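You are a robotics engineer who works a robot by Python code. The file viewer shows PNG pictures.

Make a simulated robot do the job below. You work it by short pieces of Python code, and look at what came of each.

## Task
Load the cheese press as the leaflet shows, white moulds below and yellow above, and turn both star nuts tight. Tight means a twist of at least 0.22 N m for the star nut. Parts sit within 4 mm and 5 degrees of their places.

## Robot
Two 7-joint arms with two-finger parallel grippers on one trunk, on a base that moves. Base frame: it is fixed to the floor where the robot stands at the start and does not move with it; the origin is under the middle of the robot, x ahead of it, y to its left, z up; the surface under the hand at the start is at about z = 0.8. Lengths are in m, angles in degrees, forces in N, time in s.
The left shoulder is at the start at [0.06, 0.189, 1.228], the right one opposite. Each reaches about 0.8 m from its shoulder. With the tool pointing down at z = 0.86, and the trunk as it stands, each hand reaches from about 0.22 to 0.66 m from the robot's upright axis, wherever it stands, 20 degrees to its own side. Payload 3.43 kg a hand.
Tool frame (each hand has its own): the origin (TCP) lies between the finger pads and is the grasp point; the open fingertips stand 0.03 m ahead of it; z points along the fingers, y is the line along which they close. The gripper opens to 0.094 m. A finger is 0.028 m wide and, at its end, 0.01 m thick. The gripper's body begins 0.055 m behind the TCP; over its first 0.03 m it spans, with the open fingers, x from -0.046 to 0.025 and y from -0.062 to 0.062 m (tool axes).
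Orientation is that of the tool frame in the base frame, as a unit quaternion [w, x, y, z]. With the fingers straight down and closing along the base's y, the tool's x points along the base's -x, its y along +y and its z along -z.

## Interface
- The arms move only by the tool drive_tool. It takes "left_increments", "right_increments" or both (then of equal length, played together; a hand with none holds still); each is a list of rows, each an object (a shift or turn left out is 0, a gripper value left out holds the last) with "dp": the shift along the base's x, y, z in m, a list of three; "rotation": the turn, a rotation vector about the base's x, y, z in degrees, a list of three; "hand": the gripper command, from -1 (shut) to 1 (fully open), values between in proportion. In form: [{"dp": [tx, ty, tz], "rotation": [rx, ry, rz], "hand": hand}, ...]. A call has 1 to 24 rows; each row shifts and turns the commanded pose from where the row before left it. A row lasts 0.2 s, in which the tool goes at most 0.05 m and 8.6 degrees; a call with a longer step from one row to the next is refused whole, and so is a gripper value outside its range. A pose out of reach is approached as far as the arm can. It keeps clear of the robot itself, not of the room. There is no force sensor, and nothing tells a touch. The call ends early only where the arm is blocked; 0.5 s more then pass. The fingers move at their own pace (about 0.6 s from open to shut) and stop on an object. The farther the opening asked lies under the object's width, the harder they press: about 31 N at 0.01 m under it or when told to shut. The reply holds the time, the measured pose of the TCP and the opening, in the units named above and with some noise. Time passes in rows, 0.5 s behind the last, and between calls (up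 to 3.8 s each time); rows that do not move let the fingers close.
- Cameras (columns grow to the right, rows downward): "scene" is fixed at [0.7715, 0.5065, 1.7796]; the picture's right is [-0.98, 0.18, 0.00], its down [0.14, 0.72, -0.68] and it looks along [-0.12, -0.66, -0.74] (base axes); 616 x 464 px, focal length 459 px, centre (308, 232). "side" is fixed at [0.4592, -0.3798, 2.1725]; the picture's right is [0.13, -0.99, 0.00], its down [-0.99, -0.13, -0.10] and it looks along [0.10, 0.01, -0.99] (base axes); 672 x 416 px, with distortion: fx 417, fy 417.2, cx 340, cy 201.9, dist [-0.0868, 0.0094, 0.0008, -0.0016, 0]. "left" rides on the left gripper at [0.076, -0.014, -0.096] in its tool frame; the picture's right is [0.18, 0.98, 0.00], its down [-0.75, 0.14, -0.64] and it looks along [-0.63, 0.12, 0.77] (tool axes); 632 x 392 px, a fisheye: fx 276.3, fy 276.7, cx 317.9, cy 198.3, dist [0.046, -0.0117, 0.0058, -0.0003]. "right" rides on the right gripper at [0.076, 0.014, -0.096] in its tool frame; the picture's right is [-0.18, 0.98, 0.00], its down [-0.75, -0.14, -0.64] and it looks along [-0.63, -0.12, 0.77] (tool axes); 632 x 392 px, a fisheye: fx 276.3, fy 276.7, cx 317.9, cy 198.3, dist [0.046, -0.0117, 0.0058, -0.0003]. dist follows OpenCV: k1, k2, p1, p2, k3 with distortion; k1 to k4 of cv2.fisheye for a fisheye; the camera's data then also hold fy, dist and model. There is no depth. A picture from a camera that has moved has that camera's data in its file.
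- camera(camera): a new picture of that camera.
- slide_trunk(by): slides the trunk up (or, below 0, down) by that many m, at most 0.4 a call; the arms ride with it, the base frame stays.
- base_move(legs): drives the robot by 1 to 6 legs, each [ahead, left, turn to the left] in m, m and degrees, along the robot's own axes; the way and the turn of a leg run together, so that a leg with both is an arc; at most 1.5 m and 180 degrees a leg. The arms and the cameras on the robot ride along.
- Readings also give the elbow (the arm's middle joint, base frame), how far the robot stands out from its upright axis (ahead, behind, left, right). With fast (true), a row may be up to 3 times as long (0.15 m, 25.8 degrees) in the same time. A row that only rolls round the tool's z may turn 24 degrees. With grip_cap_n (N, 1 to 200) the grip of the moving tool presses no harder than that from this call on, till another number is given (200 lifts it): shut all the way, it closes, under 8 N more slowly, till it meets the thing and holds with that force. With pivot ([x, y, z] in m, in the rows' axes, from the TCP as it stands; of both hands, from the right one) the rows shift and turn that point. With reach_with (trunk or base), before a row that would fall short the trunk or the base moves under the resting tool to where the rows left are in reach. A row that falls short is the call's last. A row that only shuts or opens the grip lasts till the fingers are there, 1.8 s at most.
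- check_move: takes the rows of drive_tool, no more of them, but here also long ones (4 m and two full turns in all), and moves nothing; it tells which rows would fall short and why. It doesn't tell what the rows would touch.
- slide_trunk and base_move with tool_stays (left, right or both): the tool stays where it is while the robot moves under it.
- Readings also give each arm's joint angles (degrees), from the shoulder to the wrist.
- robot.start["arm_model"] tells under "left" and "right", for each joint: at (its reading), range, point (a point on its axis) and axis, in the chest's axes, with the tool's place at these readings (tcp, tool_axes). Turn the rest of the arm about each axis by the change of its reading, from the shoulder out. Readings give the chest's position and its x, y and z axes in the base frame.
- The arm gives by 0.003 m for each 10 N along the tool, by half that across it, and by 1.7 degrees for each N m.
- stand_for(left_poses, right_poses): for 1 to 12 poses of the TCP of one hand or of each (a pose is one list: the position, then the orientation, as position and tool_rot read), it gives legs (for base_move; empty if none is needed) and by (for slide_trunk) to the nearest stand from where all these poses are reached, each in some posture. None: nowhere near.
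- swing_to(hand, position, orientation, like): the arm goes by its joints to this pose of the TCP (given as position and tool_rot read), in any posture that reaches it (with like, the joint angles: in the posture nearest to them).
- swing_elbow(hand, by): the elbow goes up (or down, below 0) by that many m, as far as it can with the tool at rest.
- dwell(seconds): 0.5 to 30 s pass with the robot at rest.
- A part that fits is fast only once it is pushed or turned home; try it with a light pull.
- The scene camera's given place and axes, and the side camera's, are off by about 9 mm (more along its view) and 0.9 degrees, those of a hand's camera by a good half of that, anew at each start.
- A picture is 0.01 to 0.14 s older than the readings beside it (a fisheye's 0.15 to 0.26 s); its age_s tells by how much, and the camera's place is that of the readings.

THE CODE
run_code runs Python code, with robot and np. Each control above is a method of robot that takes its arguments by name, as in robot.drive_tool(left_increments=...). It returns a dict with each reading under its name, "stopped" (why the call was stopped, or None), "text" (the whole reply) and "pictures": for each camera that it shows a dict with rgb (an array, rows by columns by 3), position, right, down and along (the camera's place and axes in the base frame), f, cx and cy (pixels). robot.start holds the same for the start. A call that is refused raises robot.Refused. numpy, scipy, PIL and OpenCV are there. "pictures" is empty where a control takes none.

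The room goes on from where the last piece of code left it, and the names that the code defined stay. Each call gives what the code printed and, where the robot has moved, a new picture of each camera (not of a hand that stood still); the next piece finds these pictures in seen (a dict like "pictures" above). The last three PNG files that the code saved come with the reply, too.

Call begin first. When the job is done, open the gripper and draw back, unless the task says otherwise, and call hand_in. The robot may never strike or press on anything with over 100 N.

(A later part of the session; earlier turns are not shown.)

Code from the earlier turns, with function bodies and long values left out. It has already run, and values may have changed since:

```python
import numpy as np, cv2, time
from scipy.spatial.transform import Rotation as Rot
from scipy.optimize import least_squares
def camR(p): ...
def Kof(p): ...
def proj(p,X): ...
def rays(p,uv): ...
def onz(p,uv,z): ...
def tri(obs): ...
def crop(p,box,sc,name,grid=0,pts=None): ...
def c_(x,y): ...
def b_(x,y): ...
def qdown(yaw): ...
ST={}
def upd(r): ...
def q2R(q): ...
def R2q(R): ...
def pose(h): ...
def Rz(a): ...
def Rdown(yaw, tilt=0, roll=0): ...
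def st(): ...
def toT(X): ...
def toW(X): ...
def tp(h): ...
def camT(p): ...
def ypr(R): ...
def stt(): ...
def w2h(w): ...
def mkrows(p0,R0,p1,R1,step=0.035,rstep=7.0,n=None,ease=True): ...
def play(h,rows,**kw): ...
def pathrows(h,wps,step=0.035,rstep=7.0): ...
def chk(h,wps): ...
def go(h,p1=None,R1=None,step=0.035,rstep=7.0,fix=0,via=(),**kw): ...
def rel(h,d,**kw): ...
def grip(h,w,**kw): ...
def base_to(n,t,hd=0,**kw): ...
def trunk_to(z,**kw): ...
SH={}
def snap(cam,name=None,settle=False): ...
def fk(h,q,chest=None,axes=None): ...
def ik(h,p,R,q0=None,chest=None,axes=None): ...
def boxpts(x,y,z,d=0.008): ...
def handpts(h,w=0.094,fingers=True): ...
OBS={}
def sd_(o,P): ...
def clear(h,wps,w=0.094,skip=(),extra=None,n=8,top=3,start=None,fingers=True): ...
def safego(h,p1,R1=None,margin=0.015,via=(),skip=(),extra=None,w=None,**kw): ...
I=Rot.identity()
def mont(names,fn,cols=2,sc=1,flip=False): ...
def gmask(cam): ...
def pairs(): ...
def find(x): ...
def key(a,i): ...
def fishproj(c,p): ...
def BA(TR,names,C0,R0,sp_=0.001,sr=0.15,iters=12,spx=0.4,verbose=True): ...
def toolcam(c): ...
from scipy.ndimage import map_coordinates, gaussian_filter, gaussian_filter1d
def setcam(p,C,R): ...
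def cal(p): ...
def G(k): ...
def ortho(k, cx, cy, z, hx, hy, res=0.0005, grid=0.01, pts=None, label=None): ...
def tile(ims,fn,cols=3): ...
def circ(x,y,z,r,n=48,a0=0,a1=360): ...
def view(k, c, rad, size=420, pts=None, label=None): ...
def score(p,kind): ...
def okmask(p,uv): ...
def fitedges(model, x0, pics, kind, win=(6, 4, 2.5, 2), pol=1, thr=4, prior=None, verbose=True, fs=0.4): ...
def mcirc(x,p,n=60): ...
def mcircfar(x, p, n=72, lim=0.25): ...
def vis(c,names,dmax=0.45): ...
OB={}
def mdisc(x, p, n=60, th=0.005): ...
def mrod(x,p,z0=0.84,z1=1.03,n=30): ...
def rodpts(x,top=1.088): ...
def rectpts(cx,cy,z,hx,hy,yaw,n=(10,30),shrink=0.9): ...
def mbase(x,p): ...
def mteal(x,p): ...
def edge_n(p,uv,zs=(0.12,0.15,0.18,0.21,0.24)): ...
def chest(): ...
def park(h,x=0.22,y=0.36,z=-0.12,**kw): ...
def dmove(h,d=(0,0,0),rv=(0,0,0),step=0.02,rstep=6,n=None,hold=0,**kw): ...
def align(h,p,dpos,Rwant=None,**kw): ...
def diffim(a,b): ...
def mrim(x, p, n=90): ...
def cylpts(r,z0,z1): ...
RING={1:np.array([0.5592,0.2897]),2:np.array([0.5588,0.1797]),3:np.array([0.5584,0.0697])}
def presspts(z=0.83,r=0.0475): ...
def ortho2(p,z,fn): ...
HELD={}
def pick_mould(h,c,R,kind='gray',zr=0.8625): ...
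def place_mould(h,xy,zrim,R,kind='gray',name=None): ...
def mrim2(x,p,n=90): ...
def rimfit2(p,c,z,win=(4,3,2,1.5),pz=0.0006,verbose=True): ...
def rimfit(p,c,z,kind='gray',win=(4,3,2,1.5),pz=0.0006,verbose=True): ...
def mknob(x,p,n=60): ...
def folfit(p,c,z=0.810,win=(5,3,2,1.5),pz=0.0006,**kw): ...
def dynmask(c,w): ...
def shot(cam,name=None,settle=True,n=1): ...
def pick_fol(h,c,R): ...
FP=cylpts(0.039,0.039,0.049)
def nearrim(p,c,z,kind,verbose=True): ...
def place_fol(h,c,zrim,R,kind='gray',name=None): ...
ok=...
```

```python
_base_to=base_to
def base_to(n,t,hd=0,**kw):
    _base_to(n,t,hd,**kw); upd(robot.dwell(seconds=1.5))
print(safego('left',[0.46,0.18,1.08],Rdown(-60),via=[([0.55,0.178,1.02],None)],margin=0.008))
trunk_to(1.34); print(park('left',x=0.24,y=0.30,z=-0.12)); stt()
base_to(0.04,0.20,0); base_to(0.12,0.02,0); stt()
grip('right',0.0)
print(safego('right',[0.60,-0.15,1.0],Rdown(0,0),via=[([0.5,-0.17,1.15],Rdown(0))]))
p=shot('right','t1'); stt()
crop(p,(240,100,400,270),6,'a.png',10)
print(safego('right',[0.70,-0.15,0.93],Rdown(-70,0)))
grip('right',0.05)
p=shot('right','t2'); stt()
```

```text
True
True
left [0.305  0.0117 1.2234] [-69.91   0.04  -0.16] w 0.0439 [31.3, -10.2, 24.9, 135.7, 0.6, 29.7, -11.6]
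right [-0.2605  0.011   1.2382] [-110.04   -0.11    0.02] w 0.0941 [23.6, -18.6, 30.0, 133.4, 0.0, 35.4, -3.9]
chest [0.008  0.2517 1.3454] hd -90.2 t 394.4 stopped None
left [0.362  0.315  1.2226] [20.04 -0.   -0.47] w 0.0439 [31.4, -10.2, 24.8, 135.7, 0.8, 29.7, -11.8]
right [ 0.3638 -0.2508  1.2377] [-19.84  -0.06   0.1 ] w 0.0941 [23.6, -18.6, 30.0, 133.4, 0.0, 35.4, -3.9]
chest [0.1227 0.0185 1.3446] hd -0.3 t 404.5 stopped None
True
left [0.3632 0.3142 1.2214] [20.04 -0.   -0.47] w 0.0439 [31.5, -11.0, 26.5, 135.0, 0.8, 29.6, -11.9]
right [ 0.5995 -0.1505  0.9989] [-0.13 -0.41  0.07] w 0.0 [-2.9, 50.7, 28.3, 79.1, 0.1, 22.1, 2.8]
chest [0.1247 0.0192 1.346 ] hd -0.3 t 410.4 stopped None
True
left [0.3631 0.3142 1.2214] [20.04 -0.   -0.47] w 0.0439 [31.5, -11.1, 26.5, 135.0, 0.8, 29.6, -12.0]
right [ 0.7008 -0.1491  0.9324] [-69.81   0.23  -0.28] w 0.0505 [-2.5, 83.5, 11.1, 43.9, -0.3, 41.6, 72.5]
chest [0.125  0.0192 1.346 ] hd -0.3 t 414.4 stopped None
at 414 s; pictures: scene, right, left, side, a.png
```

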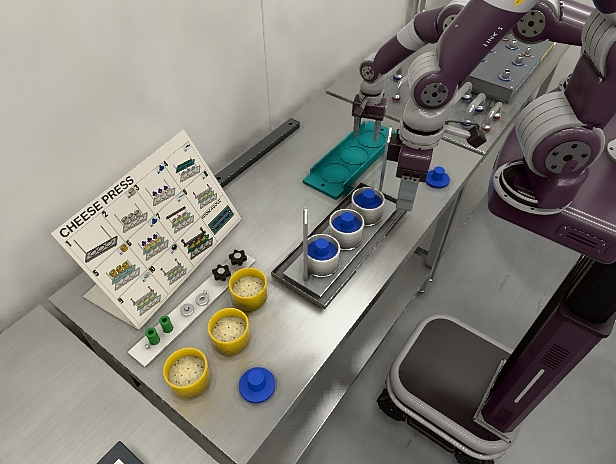

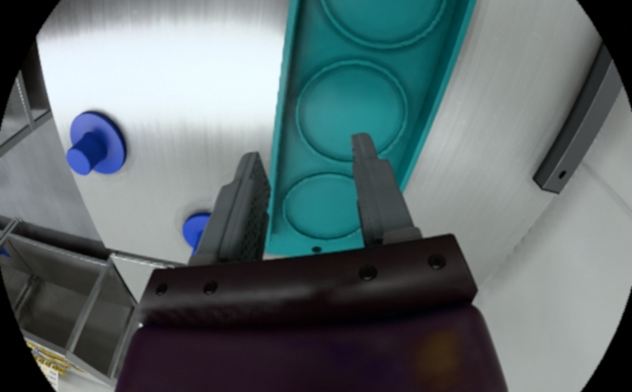

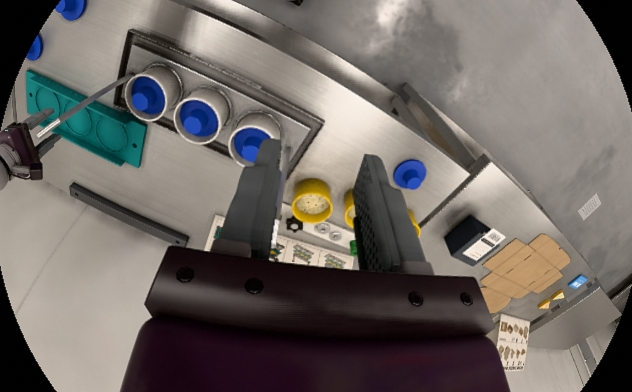

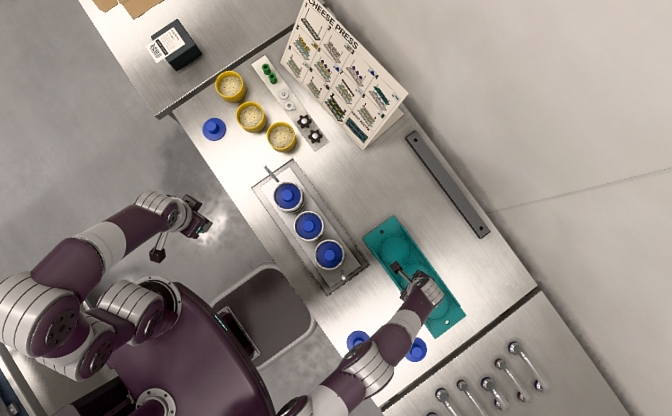

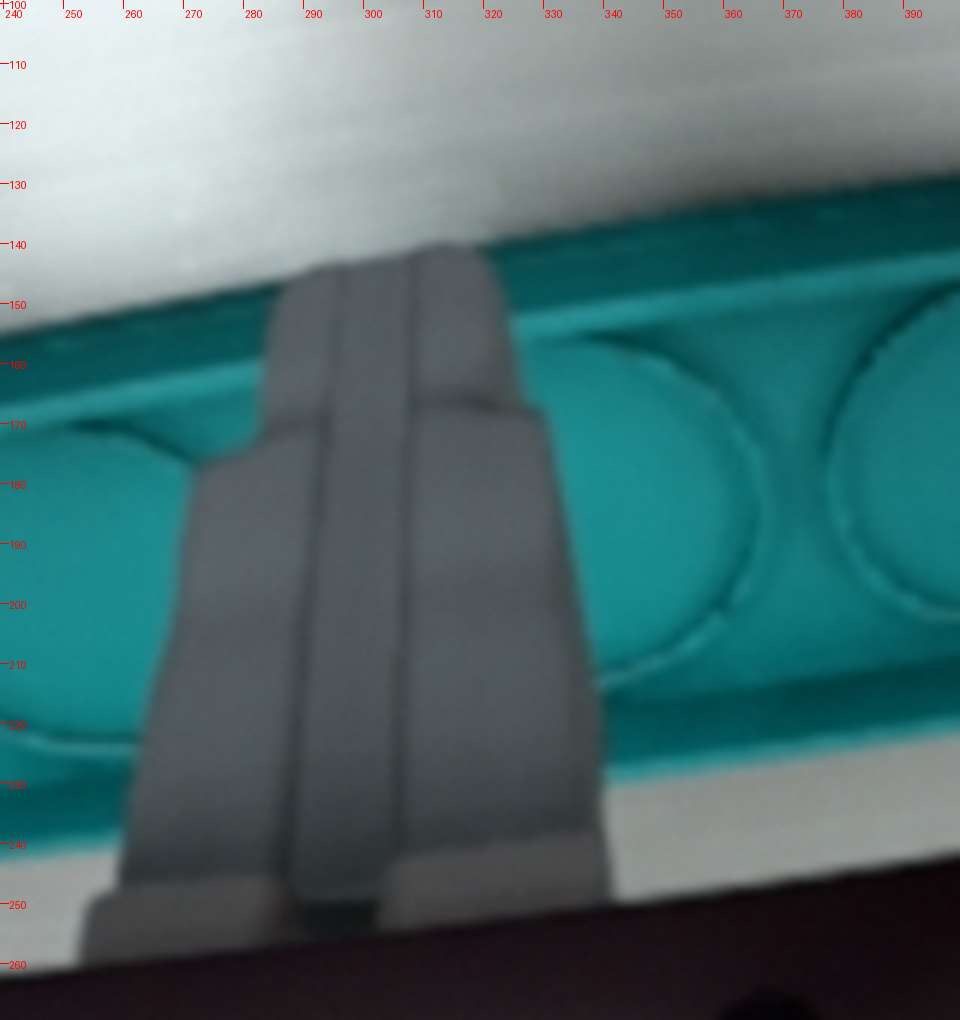

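```python
def mhole(x,p,n=24): return circ(x[0],x[1],x[2],x[3],n),circ(x[0],x[1],x[2],x[3]+0.0005,n)
h1=fitedges(mhole,[0.738,0.0275,0.813,0.006],['M3','K3','f3b','Rd2','Rd1','gap','Rd6'],'teal',pol=-1,win=(3,2,1.5))
h2=fitedges(mhole,[0.7365,-0.3305,0.813,0.006],['Rd2','Rd4','gap2','Rd3'],'teal',pol=-1,win=(3,2,1.5))
# rib top: bright strip
def mrib(x,p,n=40):
    t=np.linspace(-0.29,-0.01,n); a=np.stack([x[0]+x[3]*(t+.1515)+x[2]/2,t,0*t+x[1]],1); b=a-[x[2],0,0]
    return np.r_[a,b],np.r_[a+[.0005,0,0],b-[.0005,0,0]]
rf=fitedges(mrib,[0.677,0.833,0.005,0.004],['t1','Rd2','Rd3','Rd4','Rd1','M3','K3','gap2'],'gray',pol=1,win=(3,2,1.5),thr=1.5)
rb=fitedges(mrib,[0.798,0.833,0.005,0.004],['f3a','Rd2','Rd3','Rd4','Rd1','t2'],'gray',pol=1,win=(3,2,1.5),thr=1.5)
for t in(-0.0415,-0.1515,-0.2615):
    fitedges(mcirc,[0.7373,t,0.815,0.0478],['t1','t2','Rd2','Rd3','Rd4','f3a','M3','K3','f3b','gap2'],'gray',pol=2,win=(3,2),thr=0.7)
tile([view('M3',[0.70,-0.01,0.82],0.04),view('K3',[0.78,-0.01,0.82],0.04),view('f3a',[0.79,-0.12,0.82],0.04),view('t2',[0.68,-0.15,0.82],0.04),view('t1',[0.68,-0.04,0.82],0.04),view('M3',h1[:3],0.015,pts=circ(*h1,24))],'a.png')
```

```text
fit [0.7391 0.0288 0.81   0.0059] n [24, 24, 24, 24, 24, 24, 24] med 0.31
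  fit [ 0.7364 -0.3309  0.8119  0.0055] n [24, 24, 24, 24] med 0.29
  fit [0.6774 0.8305 0.0057 0.0036] n [54, 16, 80, 67, 80, 16, 1, 48] med 0.17
  fit [0.7973 0.8336 0.0045 0.0052] n [80, 40, 27, 31, 30, 21] med 0.16
  fit [ 0.7378 -0.0411  0.816   0.0475] n [55, 24, 38, 58, 44, 0, 24, 39, 43, 2] med 0.31
  fit [ 0.7369 -0.1509  0.8172  0.0473] n [21, 50, 43, 50, 53, 24, 6, 0, 7, 51] med 0.32
  fit [ 0.7364 -0.2607  0.8177  0.0472] n [25, 35, 60, 60, 38, 22, 0, 0, 0, 53] med 0.35
at 414 s; pictures: a.png
```

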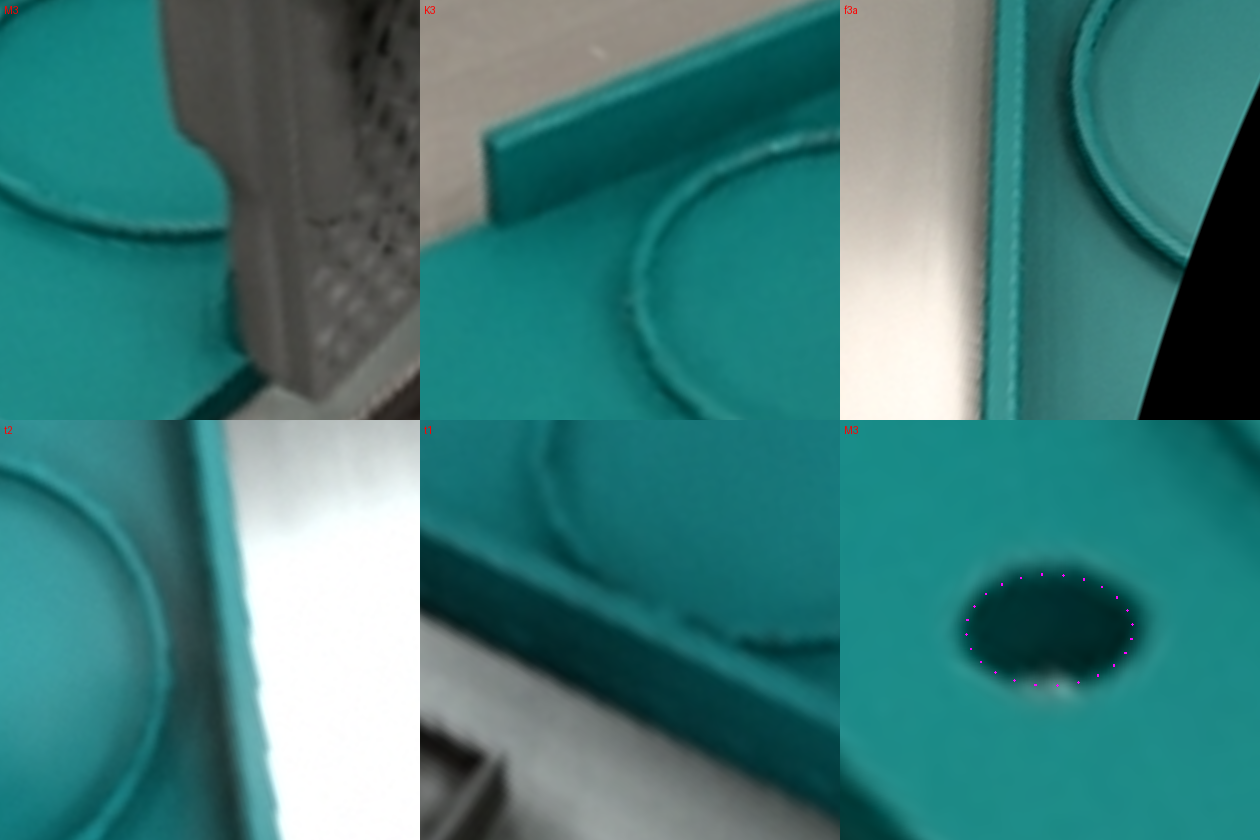

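```python
RTe=Rdown(89.75)
print(safego('right',[0.677,-0.151,0.90],RTe,via=[([0.69,-0.19,0.96],Rdown(0)),([0.68,-0.17,0.94],Rdown(60))],margin=0.015))
trunk_to(1.26,tool_stays='right')
grip('right',0.022)
p=shot('right','t3',n=3); stt(); print(p['tcp'],ypr(p['R']))
# shelf model, origin at centre of top face, y along the length
def shelfpts():
    L=[circ(0,s*0.11,0.0045,0.0473,60) for s in(1,0,-1)]+[circ(0,s*0.18,0,0.0065,16) for s in(1,-1)]
    t=np.linspace(-0.16,0.16,65)
    for x in(-0.0625,-0.0575,0.0575,0.0625): L.append(np.stack([0*t+x,t,0*t+0.02],1))
    L.append(rectpts(0,0,0,0.0625,0.198,0,(14,2),1)[0]); return np.concatenate(L)
SP=shelfpts(); PT0=np.array([0.7371,-0.151,0.812]); RT0=Rz(-0.26)
crop(p,(100,0,460,270),3.5,'a.png',20,proj(p,RT0.apply(SP)+PT0))
```

```text
True
left [0.3637 0.3126 1.1361] [20.04 -0.   -0.47] w 0.0439 [31.5, -13.0, 30.0, 133.1, 0.8, 30.0, -11.9]
right [ 0.6772 -0.1516  0.899 ] [89.71  0.1   0.58] w 0.0219 [-2.3, 68.3, 15.4, 60.3, 0.2, 36.3, -87.7]
chest [0.1245 0.0175 1.2625] hd -0.3 t 423.7 stopped None
[ 0.6768 -0.1522  0.8995] [89.7397  0.0533  0.4991]
at 424 s; pictures: scene, right, left, side, a.png
```

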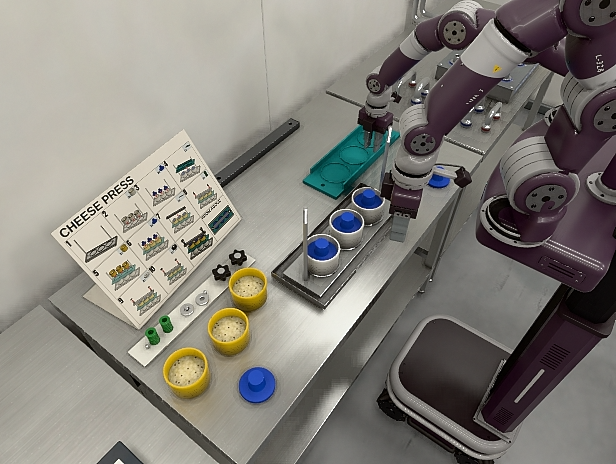

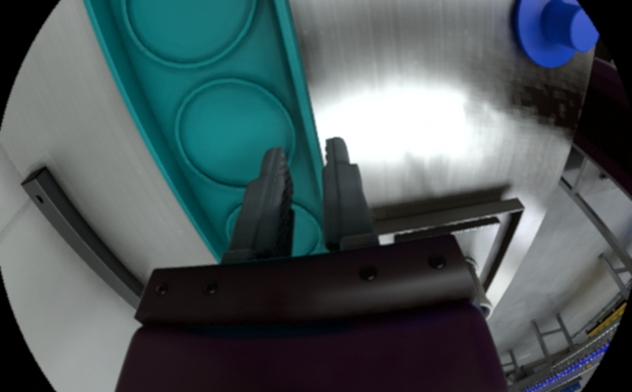

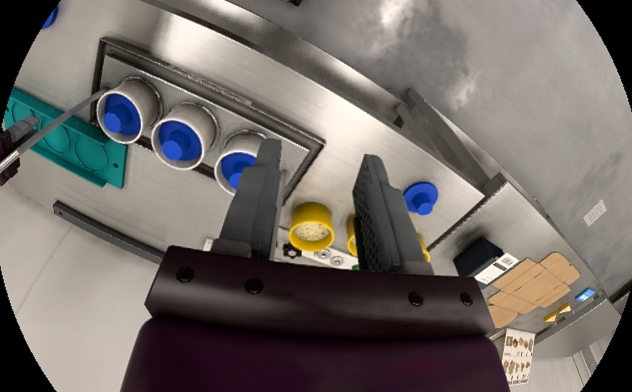

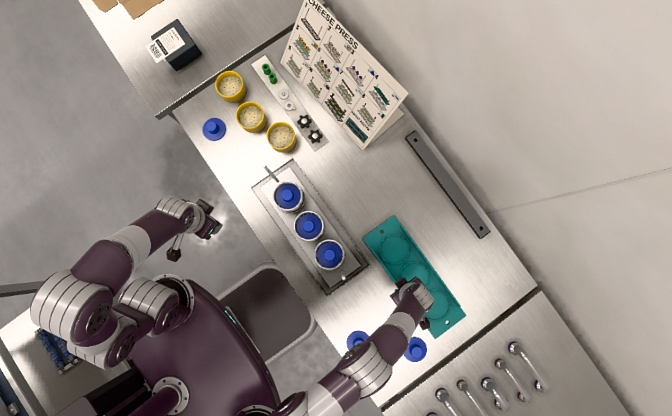

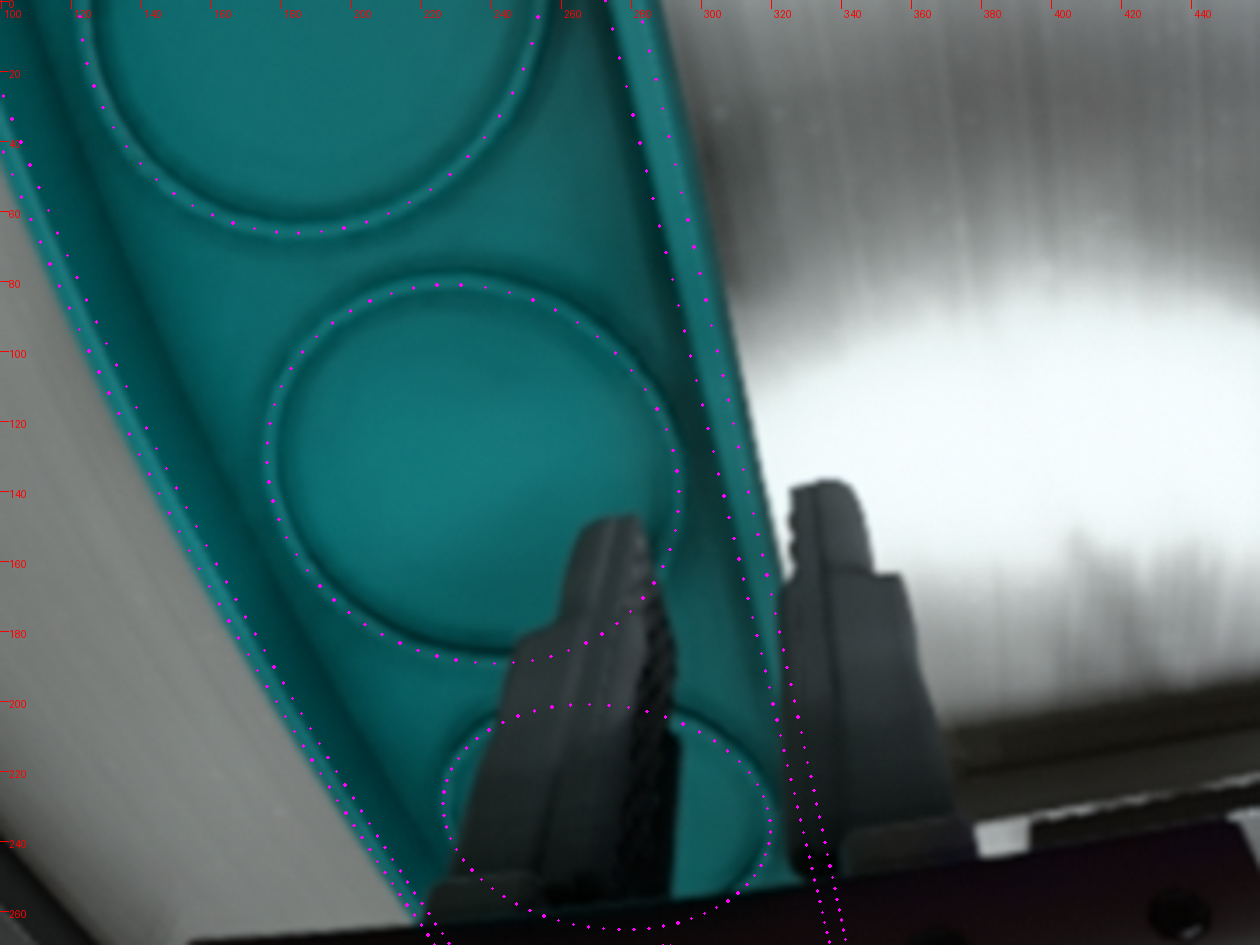

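```python
def fitmulti(groups,x0,pics,win=(4,3,2,1.5),prior=None,verbose=True,fs=0.35):
    x=np.array(x0,float); x00=x.copy(); pics=[G(k) for k in pics]
    for W in win:
        data=[]
        for model,kind,pol,thr in groups:
          for p in pics:
            m=model(x,p); P,Q=m[:2]; uv=proj(p,P); nn=proj(p,Q)-uv; nn/=np.maximum(np.linalg.norm(nn,axis=1),1e-9)[:,None]
            s=np.arange(-W-2,W+2.01,0.25); S_=uv[:,None]+nn[:,None]*s[None,:,None]
            v=map_coordinates(score(p,kind),[S_[...,1],S_[...,0]],order=1,mode='nearest')
            g=-gaussian_filter1d(v,2,axis=1,order=1,mode='nearest')*4
            if pol==0: g=np.abs(g)
            if pol==-1: g=-g
            if pol==2: g=-gaussian_filter1d(v-v.mean(1,keepdims=True),5,axis=1,order=2,mode='nearest')*16
            j=g[:,8:-8].argmax(1)+8; i=np.arange(len(j)); a,b,c=g[i,j-1],g[i,j],g[i,j+1]
            ok=(b>thr)&(b>=a)&(b>=c)&okmask(p,uv)&okmask(p,S_[:,4])&okmask(p,S_[:,-5])
            if len(m)>2: ok&=m[2]
            off=s[j]+0.125*(a-c)/np.minimum(a-2*b+c,-1e-9)
            data.append((model,p,ok,uv+nn*off[:,None],nn))
        def f(x):
            r=[((proj(p,model(x,p)[0])-e)*nn).sum(1)[ok] for model,p,ok,e,nn in data if ok.any()]
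            if prior is not None: r.append((x-x00)/np.array(prior)*0.3)
            return np.concatenate(r)
        s=least_squares(f,x,loss='soft_l1' if W>3 else 'cauchy',f_scale=fs,x_scale=0.001); x=s.x
    if verbose: print('  fit',x,'n',[int(d[2].sum()) for d in data],'med',round(float(np.median(np.abs(s.fun))),2))
    return x
def rigid(P0,R0,x): return P0+x[:3], Rot.from_rotvec(x[3:6])*R0
def shelffit(pics,P0,R0,holes=True,prior=(.01,.01,.01,.1,.1,.1),**kw):
    a=np.concatenate([circ(0,s*0.11,0.004,0.0473,60) for s in(1,0,-1)]); b=np.concatenate([circ(0,s*0.11,0.004,0.0478,60) for s in(1,0,-1)])
    t=np.linspace(-0.15,0.15,50); ra=np.concatenate([np.stack([0*t+x,t,0*t+0.02],1) for x in(-0.0608,0.0608)]); rb=ra+[0.0005,0,0]
    ha=np.concatenate([circ(0,s*0.18,0,0.0064,24) for s in(1,-1)]); hb=np.concatenate([circ(0,s*0.18,0,0.0069,24) for s in(1,-1)])
    def mk(A,B):
        def m(x,p):
            P,R=rigid(P0,R0,x); return R.apply(A)+P,R.apply(B)+P
        return m
    gs=[(mk(a,b),'gray',2,0.6),(mk(ra,rb),'teal',2,0.6)]
    if holes: gs.append((mk(ha,hb),'teal',-1,3))
    x=fitmulti(gs,np.zeros(6),pics,prior=prior,**kw); return rigid(P0,R0,x)
Ps,Rs=shelffit([p],PT0,RT0,prior=(.01,.01,.0005,.001,.001,.1)); print(Ps,Rs.as_rotvec(degrees=True))
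tgt=Ps+Rs.apply([-0.061,0,0.0355]); d=tgt-p['tcp']; print(d)
align('right',p,d+[0,0,0.02],Rs*Rdown(90),step=0.012)
p=shot('right',n=2); Ps,Rs=shelffit([p],PT0,RT0,prior=(.01,.01,.0005,.001,.001,.1)); d=Ps+Rs.apply([-0.061,0,0.0355])-p['tcp']; print(d,ypr(p['R']))
dmove('right',d,step=0.006)
p=shot('right'); print(p['tcp'])
print(grip('right',0.010,grip_cap_n=200)); print(grip('right',0.0))
p=shot('right','t4',n=3); Ps,Rs=shelffit([p],PT0,RT0); print(p['tcp'],ypr(p['R']))
def inhand(p,P,R): return p['R'].inv().apply(P-p['tcp']), p['R'].inv()*R
def outhand(p,g): return p['tcp']+p['R'].apply(g[0]), p['R']*g[1]
gS=inhand(p,Ps,Rs); print(gS[0],Rs.as_rotvec(degrees=True))
dmove('right',[0,0,0.02],step=0.004)
p=shot('right','t5',n=3); Ps,Rs=shelffit([p],*outhand(p,gS),win=(8,6,4,3,2)); print(p['tcp'],ypr(p['R']),ST['right_gripper_width']); print(inhand(p,Ps,Rs)[0],Rs.as_rotvec(degrees=True))
crop(p,(60,0,420,270),3.5,'a.png',20,proj(p,Rs.apply(SP)+Ps))
```

```text
fit [-0.0004 -0.0006  0.0015 -0.0108 -0.0001 -0.0035] n [83, 54, 0] med 0.26
[ 0.7367 -0.1516  0.8135] [-0.6166 -0.009  -0.4588]
[-0.0011  0.0015 -0.0505]
  fit [ 0.0011  0.0007 -0.0018  0.0274 -0.0001  0.0082] n [76, 41, 0] med 0.28
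[ 0.0015 -0.0015 -0.0231] [89.7086 -0.4257 -0.2895]
[ 0.6768 -0.1515  0.8471]
0.0102
0.0058
  fit [-0.0011 -0.0013  0.0041 -0.025   0.0163 -0.026 ] n [63, 35, 0] med 0.31
[ 0.6769 -0.1516  0.8471] [89.5964 -0.3525 -0.1388]
[ 0.0001 -0.059   0.0312] [-1.4366  0.9297 -1.7517]
  fit [ 0.0007  0.0006 -0.0016  0.0086 -0.0184  0.0024] n [64, 36, 0] med 0.3
[ 0.6759 -0.1516  0.8656] [89.242  -0.4815 -0.1924] 0.0059
[-0.0005 -0.0597  0.0328] [-1.049  -0.1651 -1.9785]
at 431 s; pictures: scene, right, side, a.png
```

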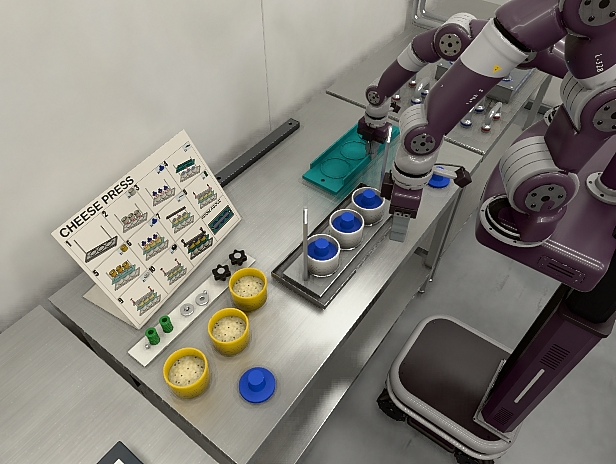

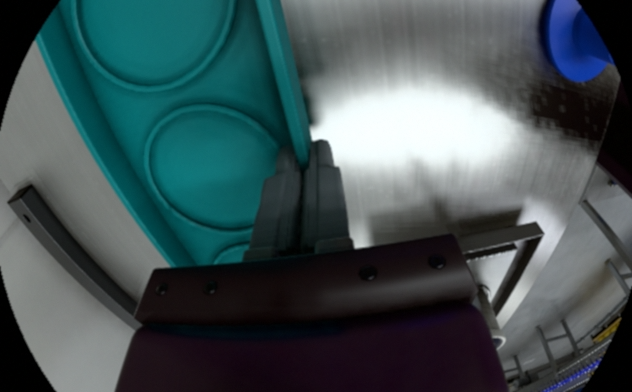

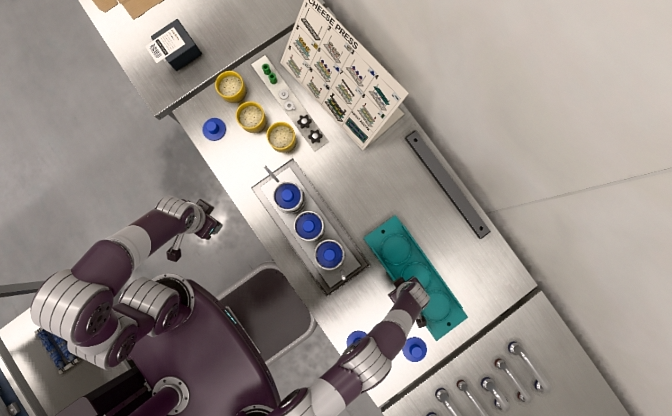

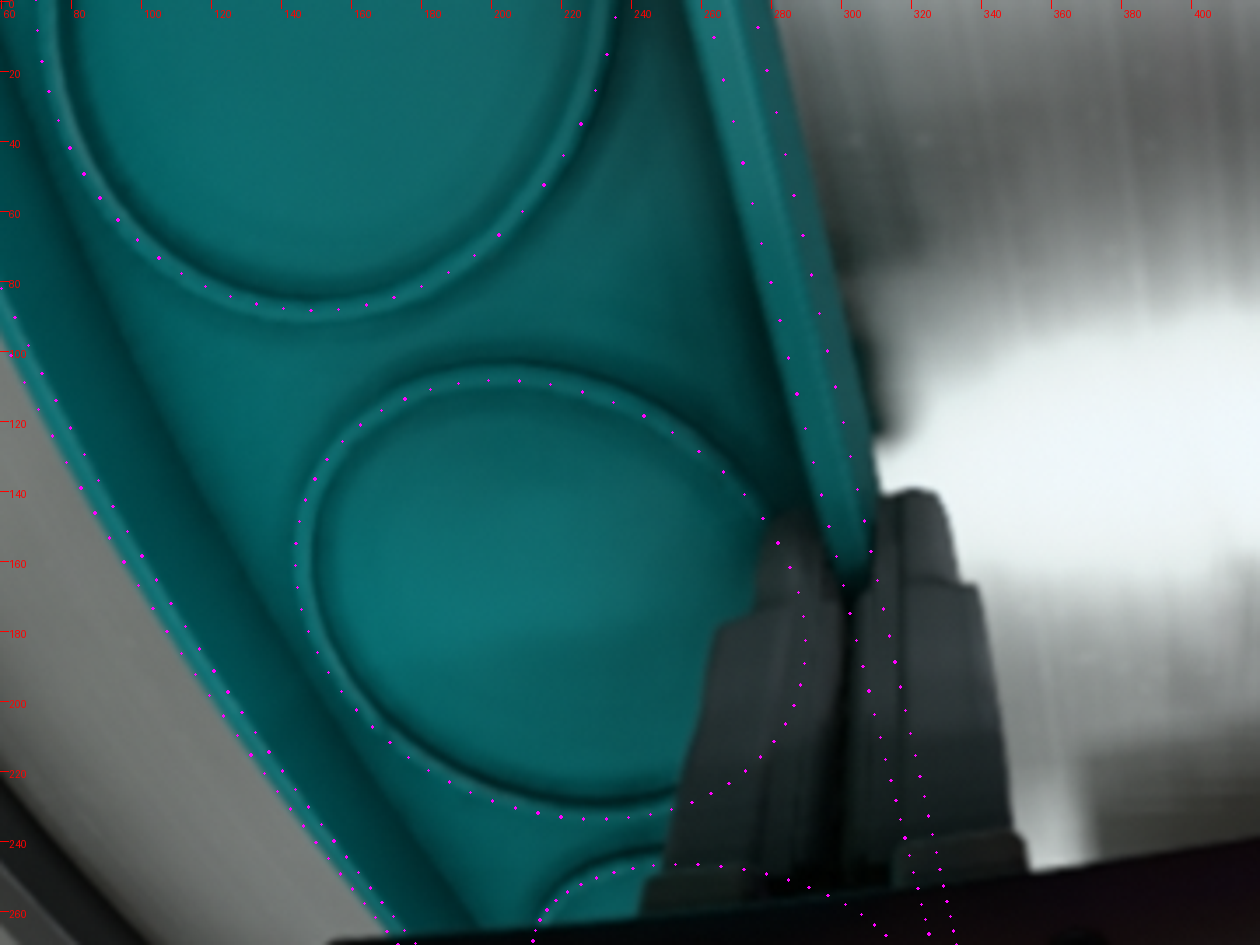

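```python
del OBS['teal']
dmove('right',[0,0,0.10],step=0.015)
p=shot('right','t6',n=3)
def gflow(a,b,box):
    A=score(G(a),'teal')[box[1]:box[3],box[0]:box[2]]; B=score(G(b),'teal')[box[1]:box[3],box[0]:box[2]]
    A=A-gaussian_filter(A,4); B=B-gaussian_filter(B,4); w=np.eye(2,3,dtype=np.float32)
    cc,w=cv2.findTransformECC(A,B,w,cv2.MOTION_TRANSLATION,(3,100,1e-5)); return np.round(w[:,2],2),round(cc,2)
for a,b in(('t4','t5'),('t5','t6')): print([gflow(a,b,bx) for bx in((70,20,160,100),(140,100,230,220),(170,20,250,100))])
tile([crop(G(k),(30,0,380,270),1.8,None) for k in('t4','t5','t6')],'a.png',2)
print(ST['right_gripper_width'],ypr(p['R']))
s=shot('scene',settle=False,n=2); crop(s,(270,80,450,230),6,'b.png')
```

```text
[(array([ 0.99, -0.51], dtype=float32), 0.99), (array([ 0.46, -0.42], dtype=float32), 0.98), (array([ 0.26, -0.28], dtype=float32), 0.99)]
[(array([-0.07, -0.1 ], dtype=float32), 0.99), (array([-0.  , -0.02], dtype=float32), 0.99), (array([-0.08,  0.05], dtype=float32), 0.99)]
0.0059 [89.2671 -0.4921 -0.2075]
at 434 s; pictures: scene, right, side, a.png, b.png
```

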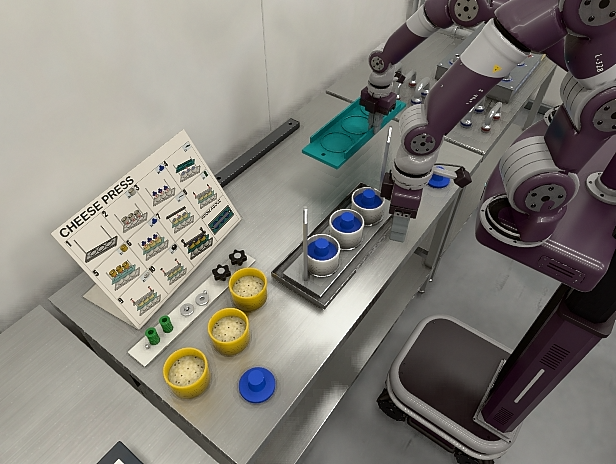

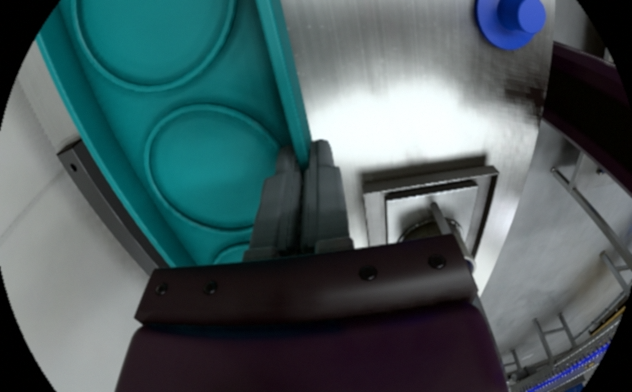

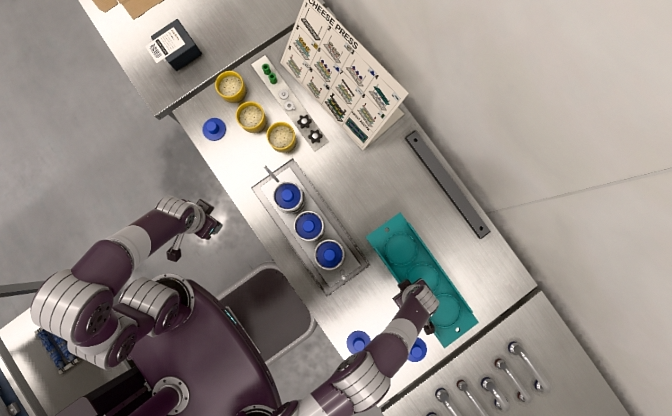

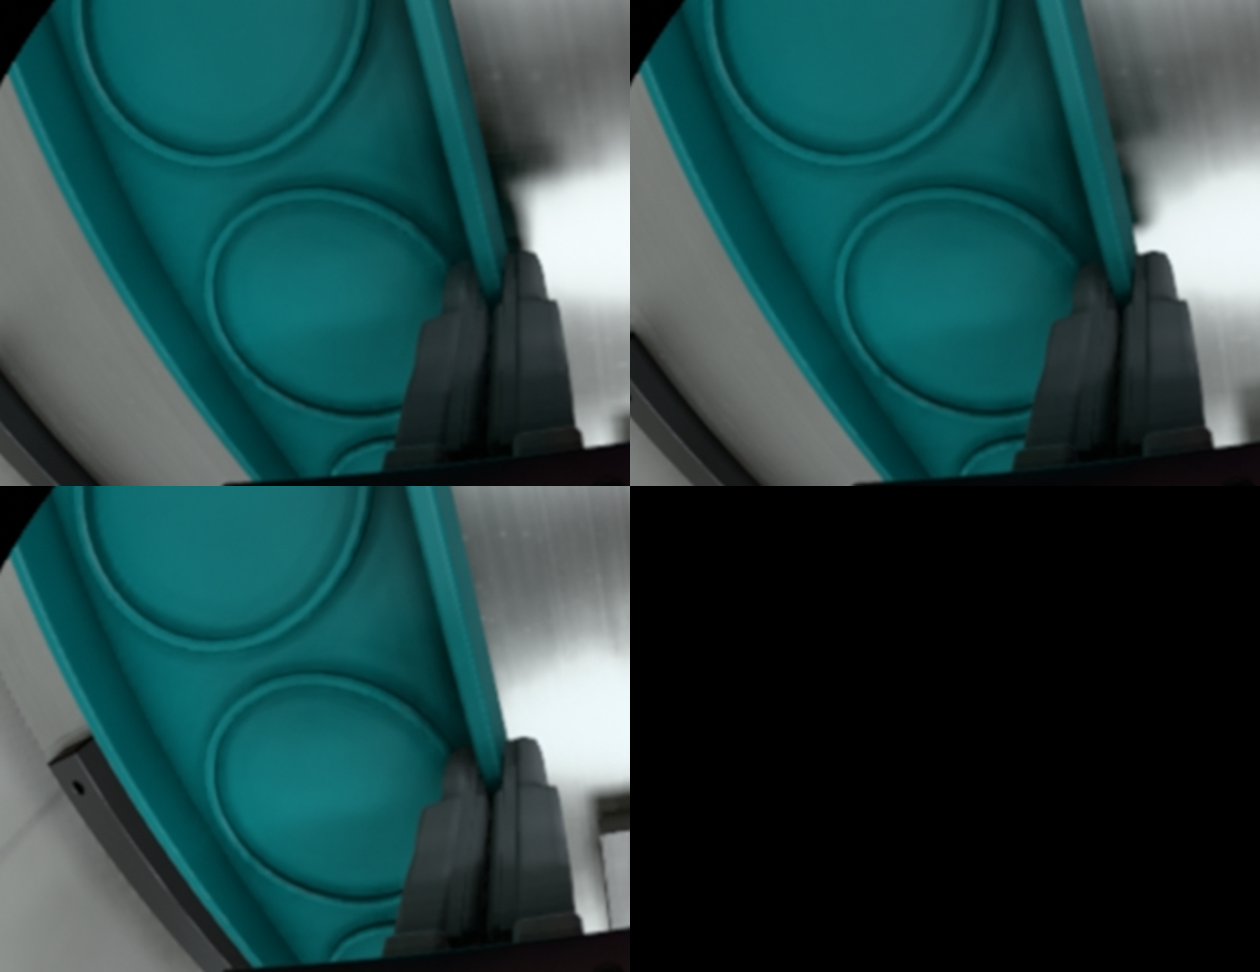

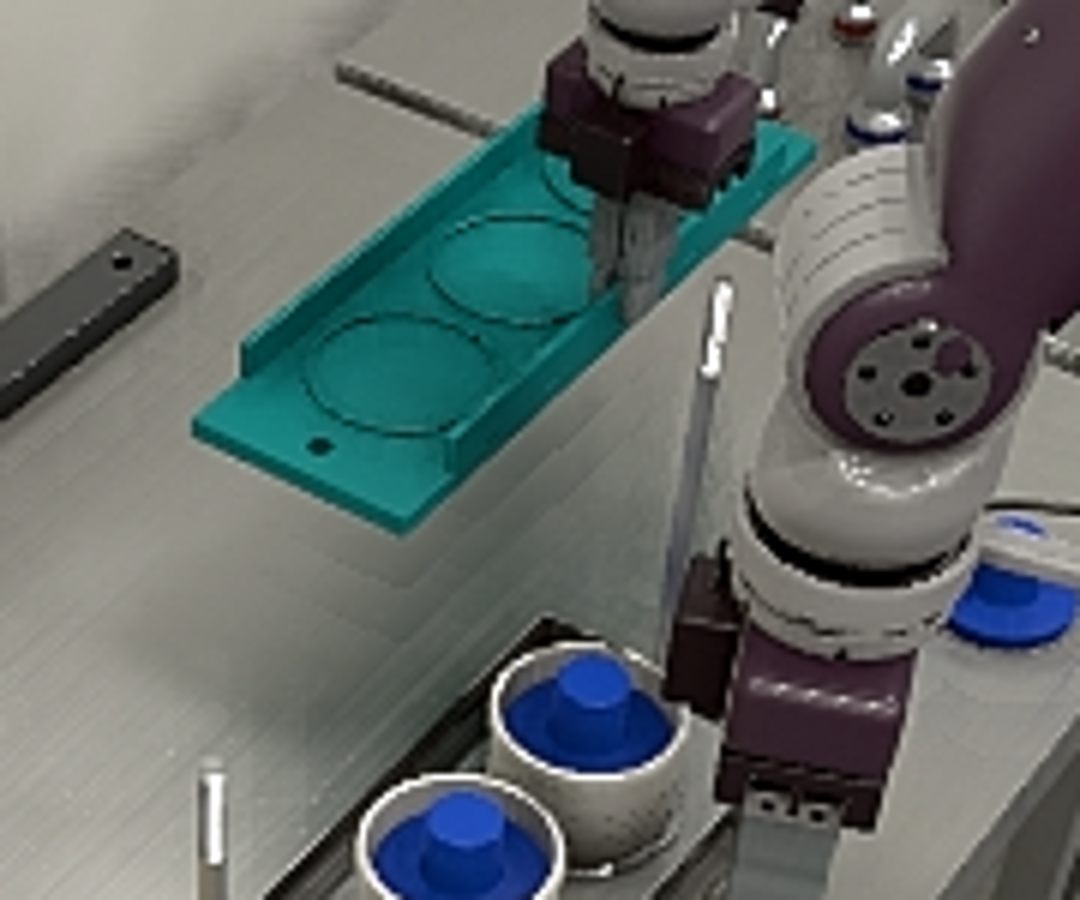

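```python
gS=(np.array([0.0,-0.0615,0.0355]),Rdown(90).inv())
SPB=gS[1].apply(boxpts((-0.064,0.064),(-0.198,0.198),(-0.012,0.02)))+gS[0]
trunk_to(1.34); 
ok=safego('right',[0.64,-0.12,1.175],Rdown(89.75),extra=SPB,via=[([0.67,-0.15,1.175],None)],step=0.02); print(ok)
if ok:
    base_to(0.06,0.24,0); stt()
    ok=safego('right',[0.4973,0.18,1.165],Rdown(89.78),extra=SPB,step=0.02); print(ok)
grip('left',0.094)
OBS['shelf']=('box',np.array([0.5588,0.18,1.134]),np.array([0.064,0.198,0.016]),I)
OBS['rhand']=('box',np.array([0.497,0.15,1.3]),np.array([0.065,0.08,0.17]),I)
if ok:
    ok=safego('left',[0.60,0.43,1.21],Rdown(-90,22),via=[([0.5,0.5,1.22],Rdown(-50,5))],margin=0.03); print(ok)
pl=shot('left','s1',n=2); pr=shot('right',settle=False); stt()
Ps,Rs=outhand(pr,gS)
crop(pl,(170,0,470,270),4,'a.png',20,proj(pl,Rs.apply(SP)+Ps))
s=shot('side',settle=False,n=3); ortho(s,0.56,0.18,Ps[2],0.1,0.25,res=0.0004,grid=0.02,pts=Rs.apply(SP)+Ps).save('b.png')
```

```text
True
left [0.2971 0.5354 1.2159] [20.07 -0.   -0.47] w 0.0439 [31.5, -13.0, 29.8, 133.1, 0.8, 30.1, -11.9]
right [0.5763 0.1003 1.1754] [89.71 -0.32  0.13] w 0.0059 [-6.6, 35.8, 15.7, 81.7, -0.3, 46.9, -83.0]
chest [0.0599 0.2389 1.34  ] hd 0.0 t 441.9 stopped None
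True
NOT MOVED left hand would fall short: row 12 (row 12: joint 6 at its end (1 is at the shoulder); short by 0.017 m and 6.0 degrees; another posture of the arm reaches the last pose; with reach_with the robot looks for a place from which the rows are in reach)
False
left [0.2957 0.5357 1.2137] [20.18 -0.14 -0.39] w 0.0938 [31.7, -13.3, 29.7, 133.4, 0.7, 30.3, -12.1]
right [0.4971 0.1812 1.1641] [89.71 -0.32  0.13] w 0.0059 [-19.4, 25.8, 21.8, 95.3, -0.4, 37.2, -70.1]
chest [0.0573 0.2392 1.3411] hd 0.0 t 445.7 stopped None
at 446 s; pictures: scene, right, left, side, a.png, b.png
```

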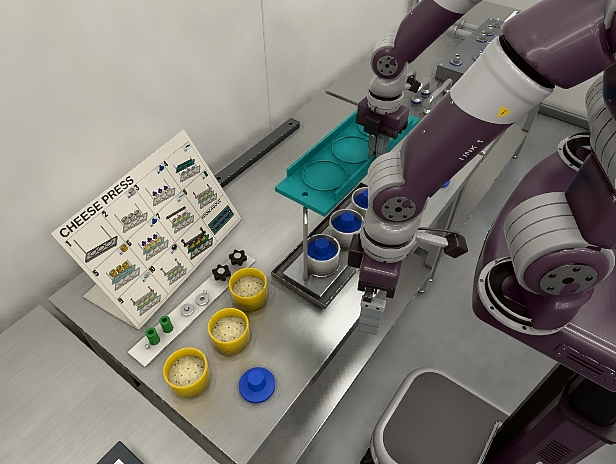

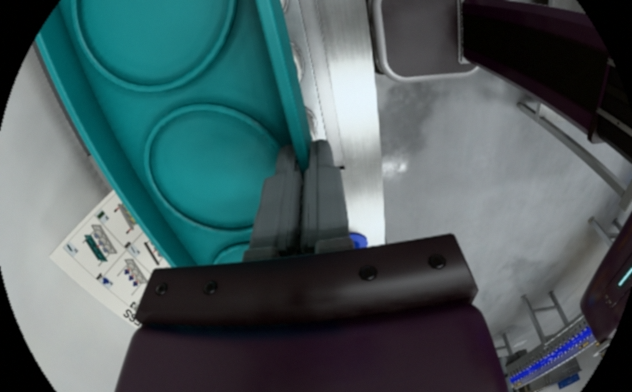

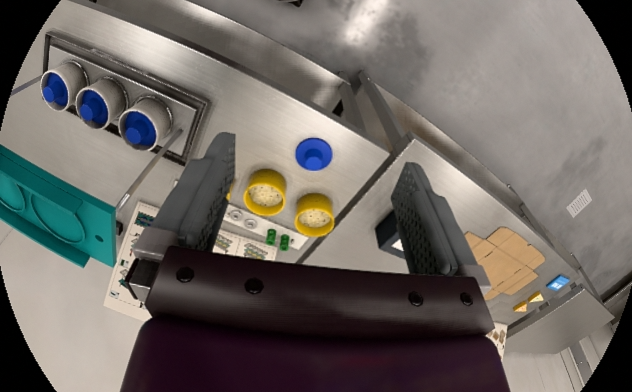

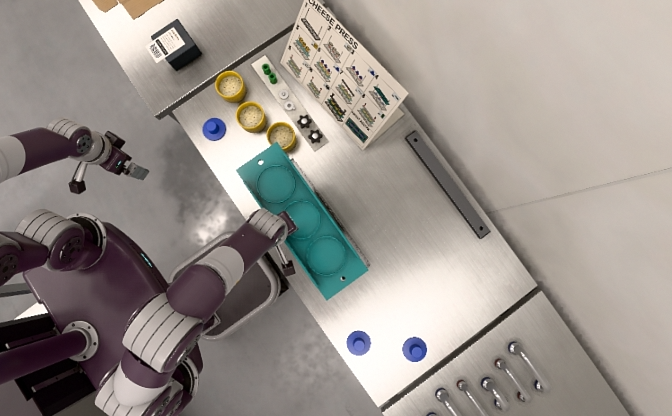

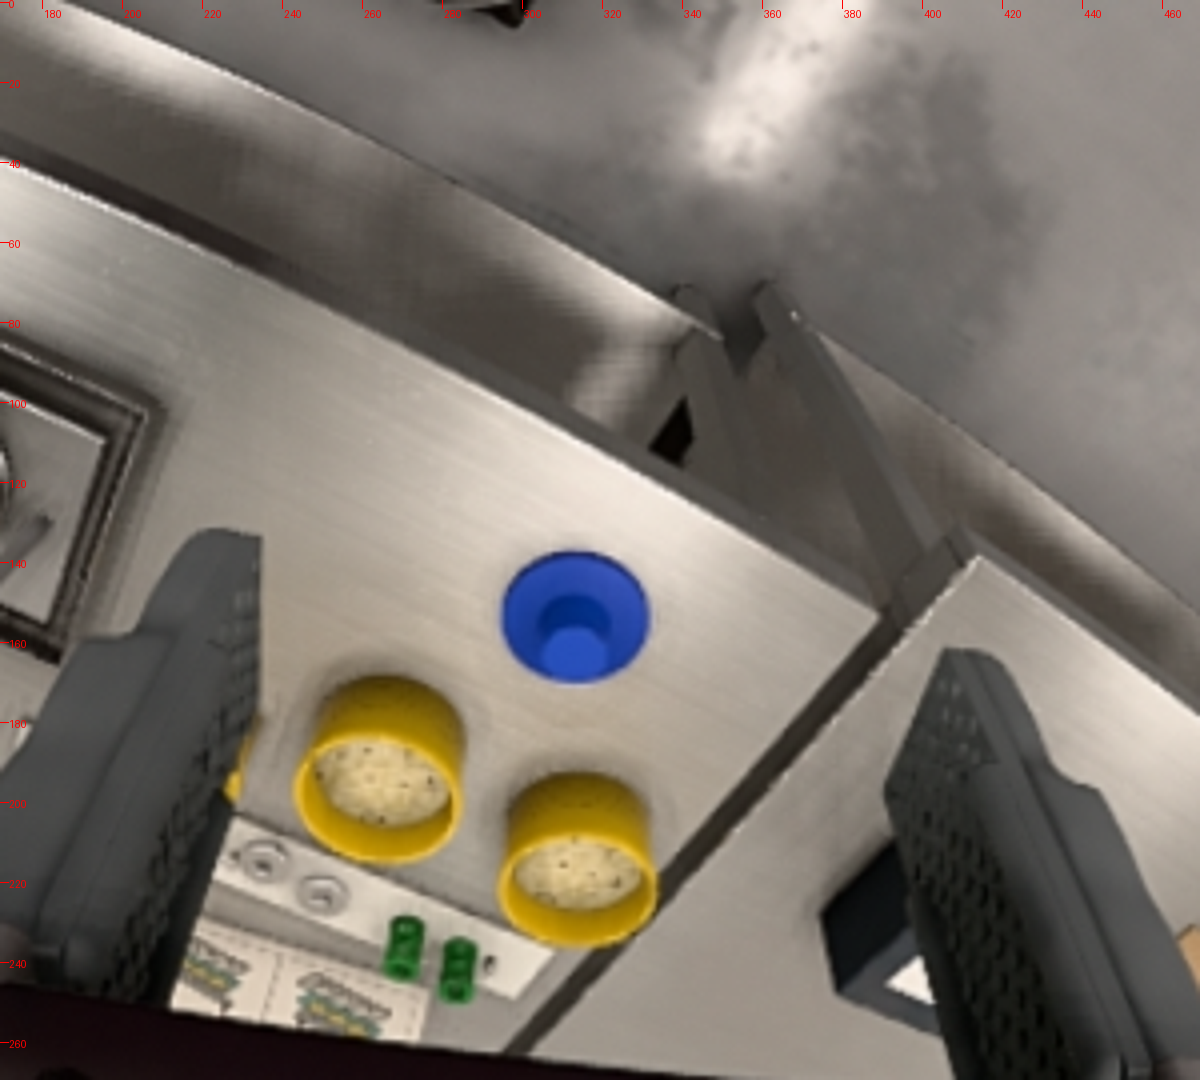

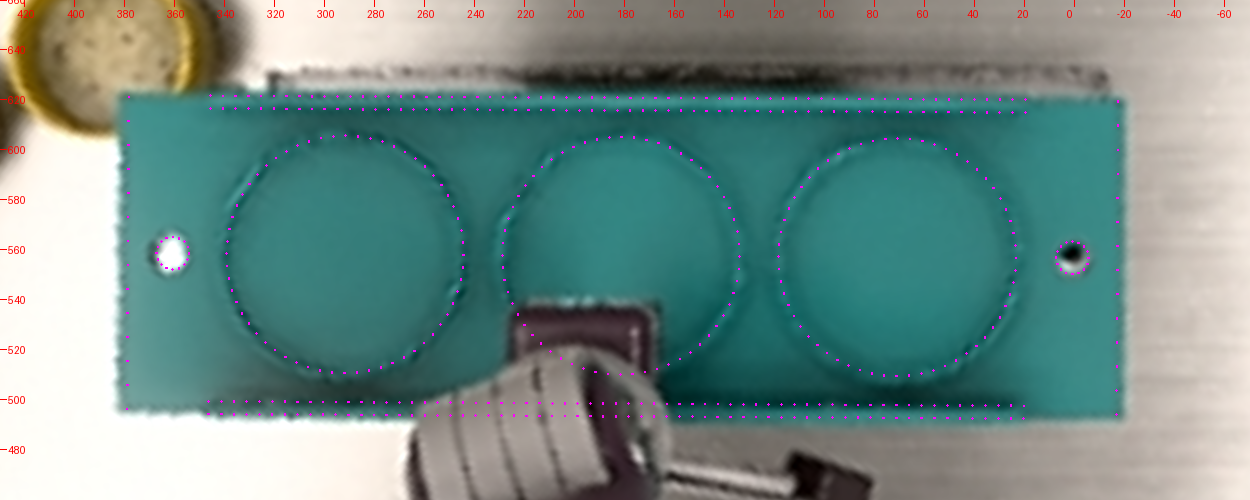

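```python
VS=[]
for i,(a,R) in enumerate([([0.44,0.37,1.21],Rdown(-10,0)),([0.50,0.40,1.21],Rdown(-65,15)),([0.56,0.44,1.18],Rdown(-90,12))]):
    ok=safego('left',a,R,margin=0.02)
    if ok: VS.append(shot('left','sv%d'%i,n=2)); print(ST['left_joint angles'])
pr=shot('right',settle=False); Ps,Rs=outhand(pr,gS); print(Ps,Rs.as_rotvec(degrees=True))
tile([crop(q,(100,0,540,270),1.5,None,pts=proj(q,Rs.apply(SP)+Ps)) for q in VS],'a.png',2)
```

```text
[-10.1, 7.2, 26.3, 110.2, 0.1, 36.0, 0.2]
[3.2, 10.9, 30.1, 99.9, 24.6, 35.8, -88.0]
[7.4, 28.6, 25.3, 80.6, 16.1, 47.9, -108.4]
[0.5576 0.1812 1.1277] [-0.2759  0.1104 -0.2893]
at 453 s; pictures: scene, left, side, a.png
```

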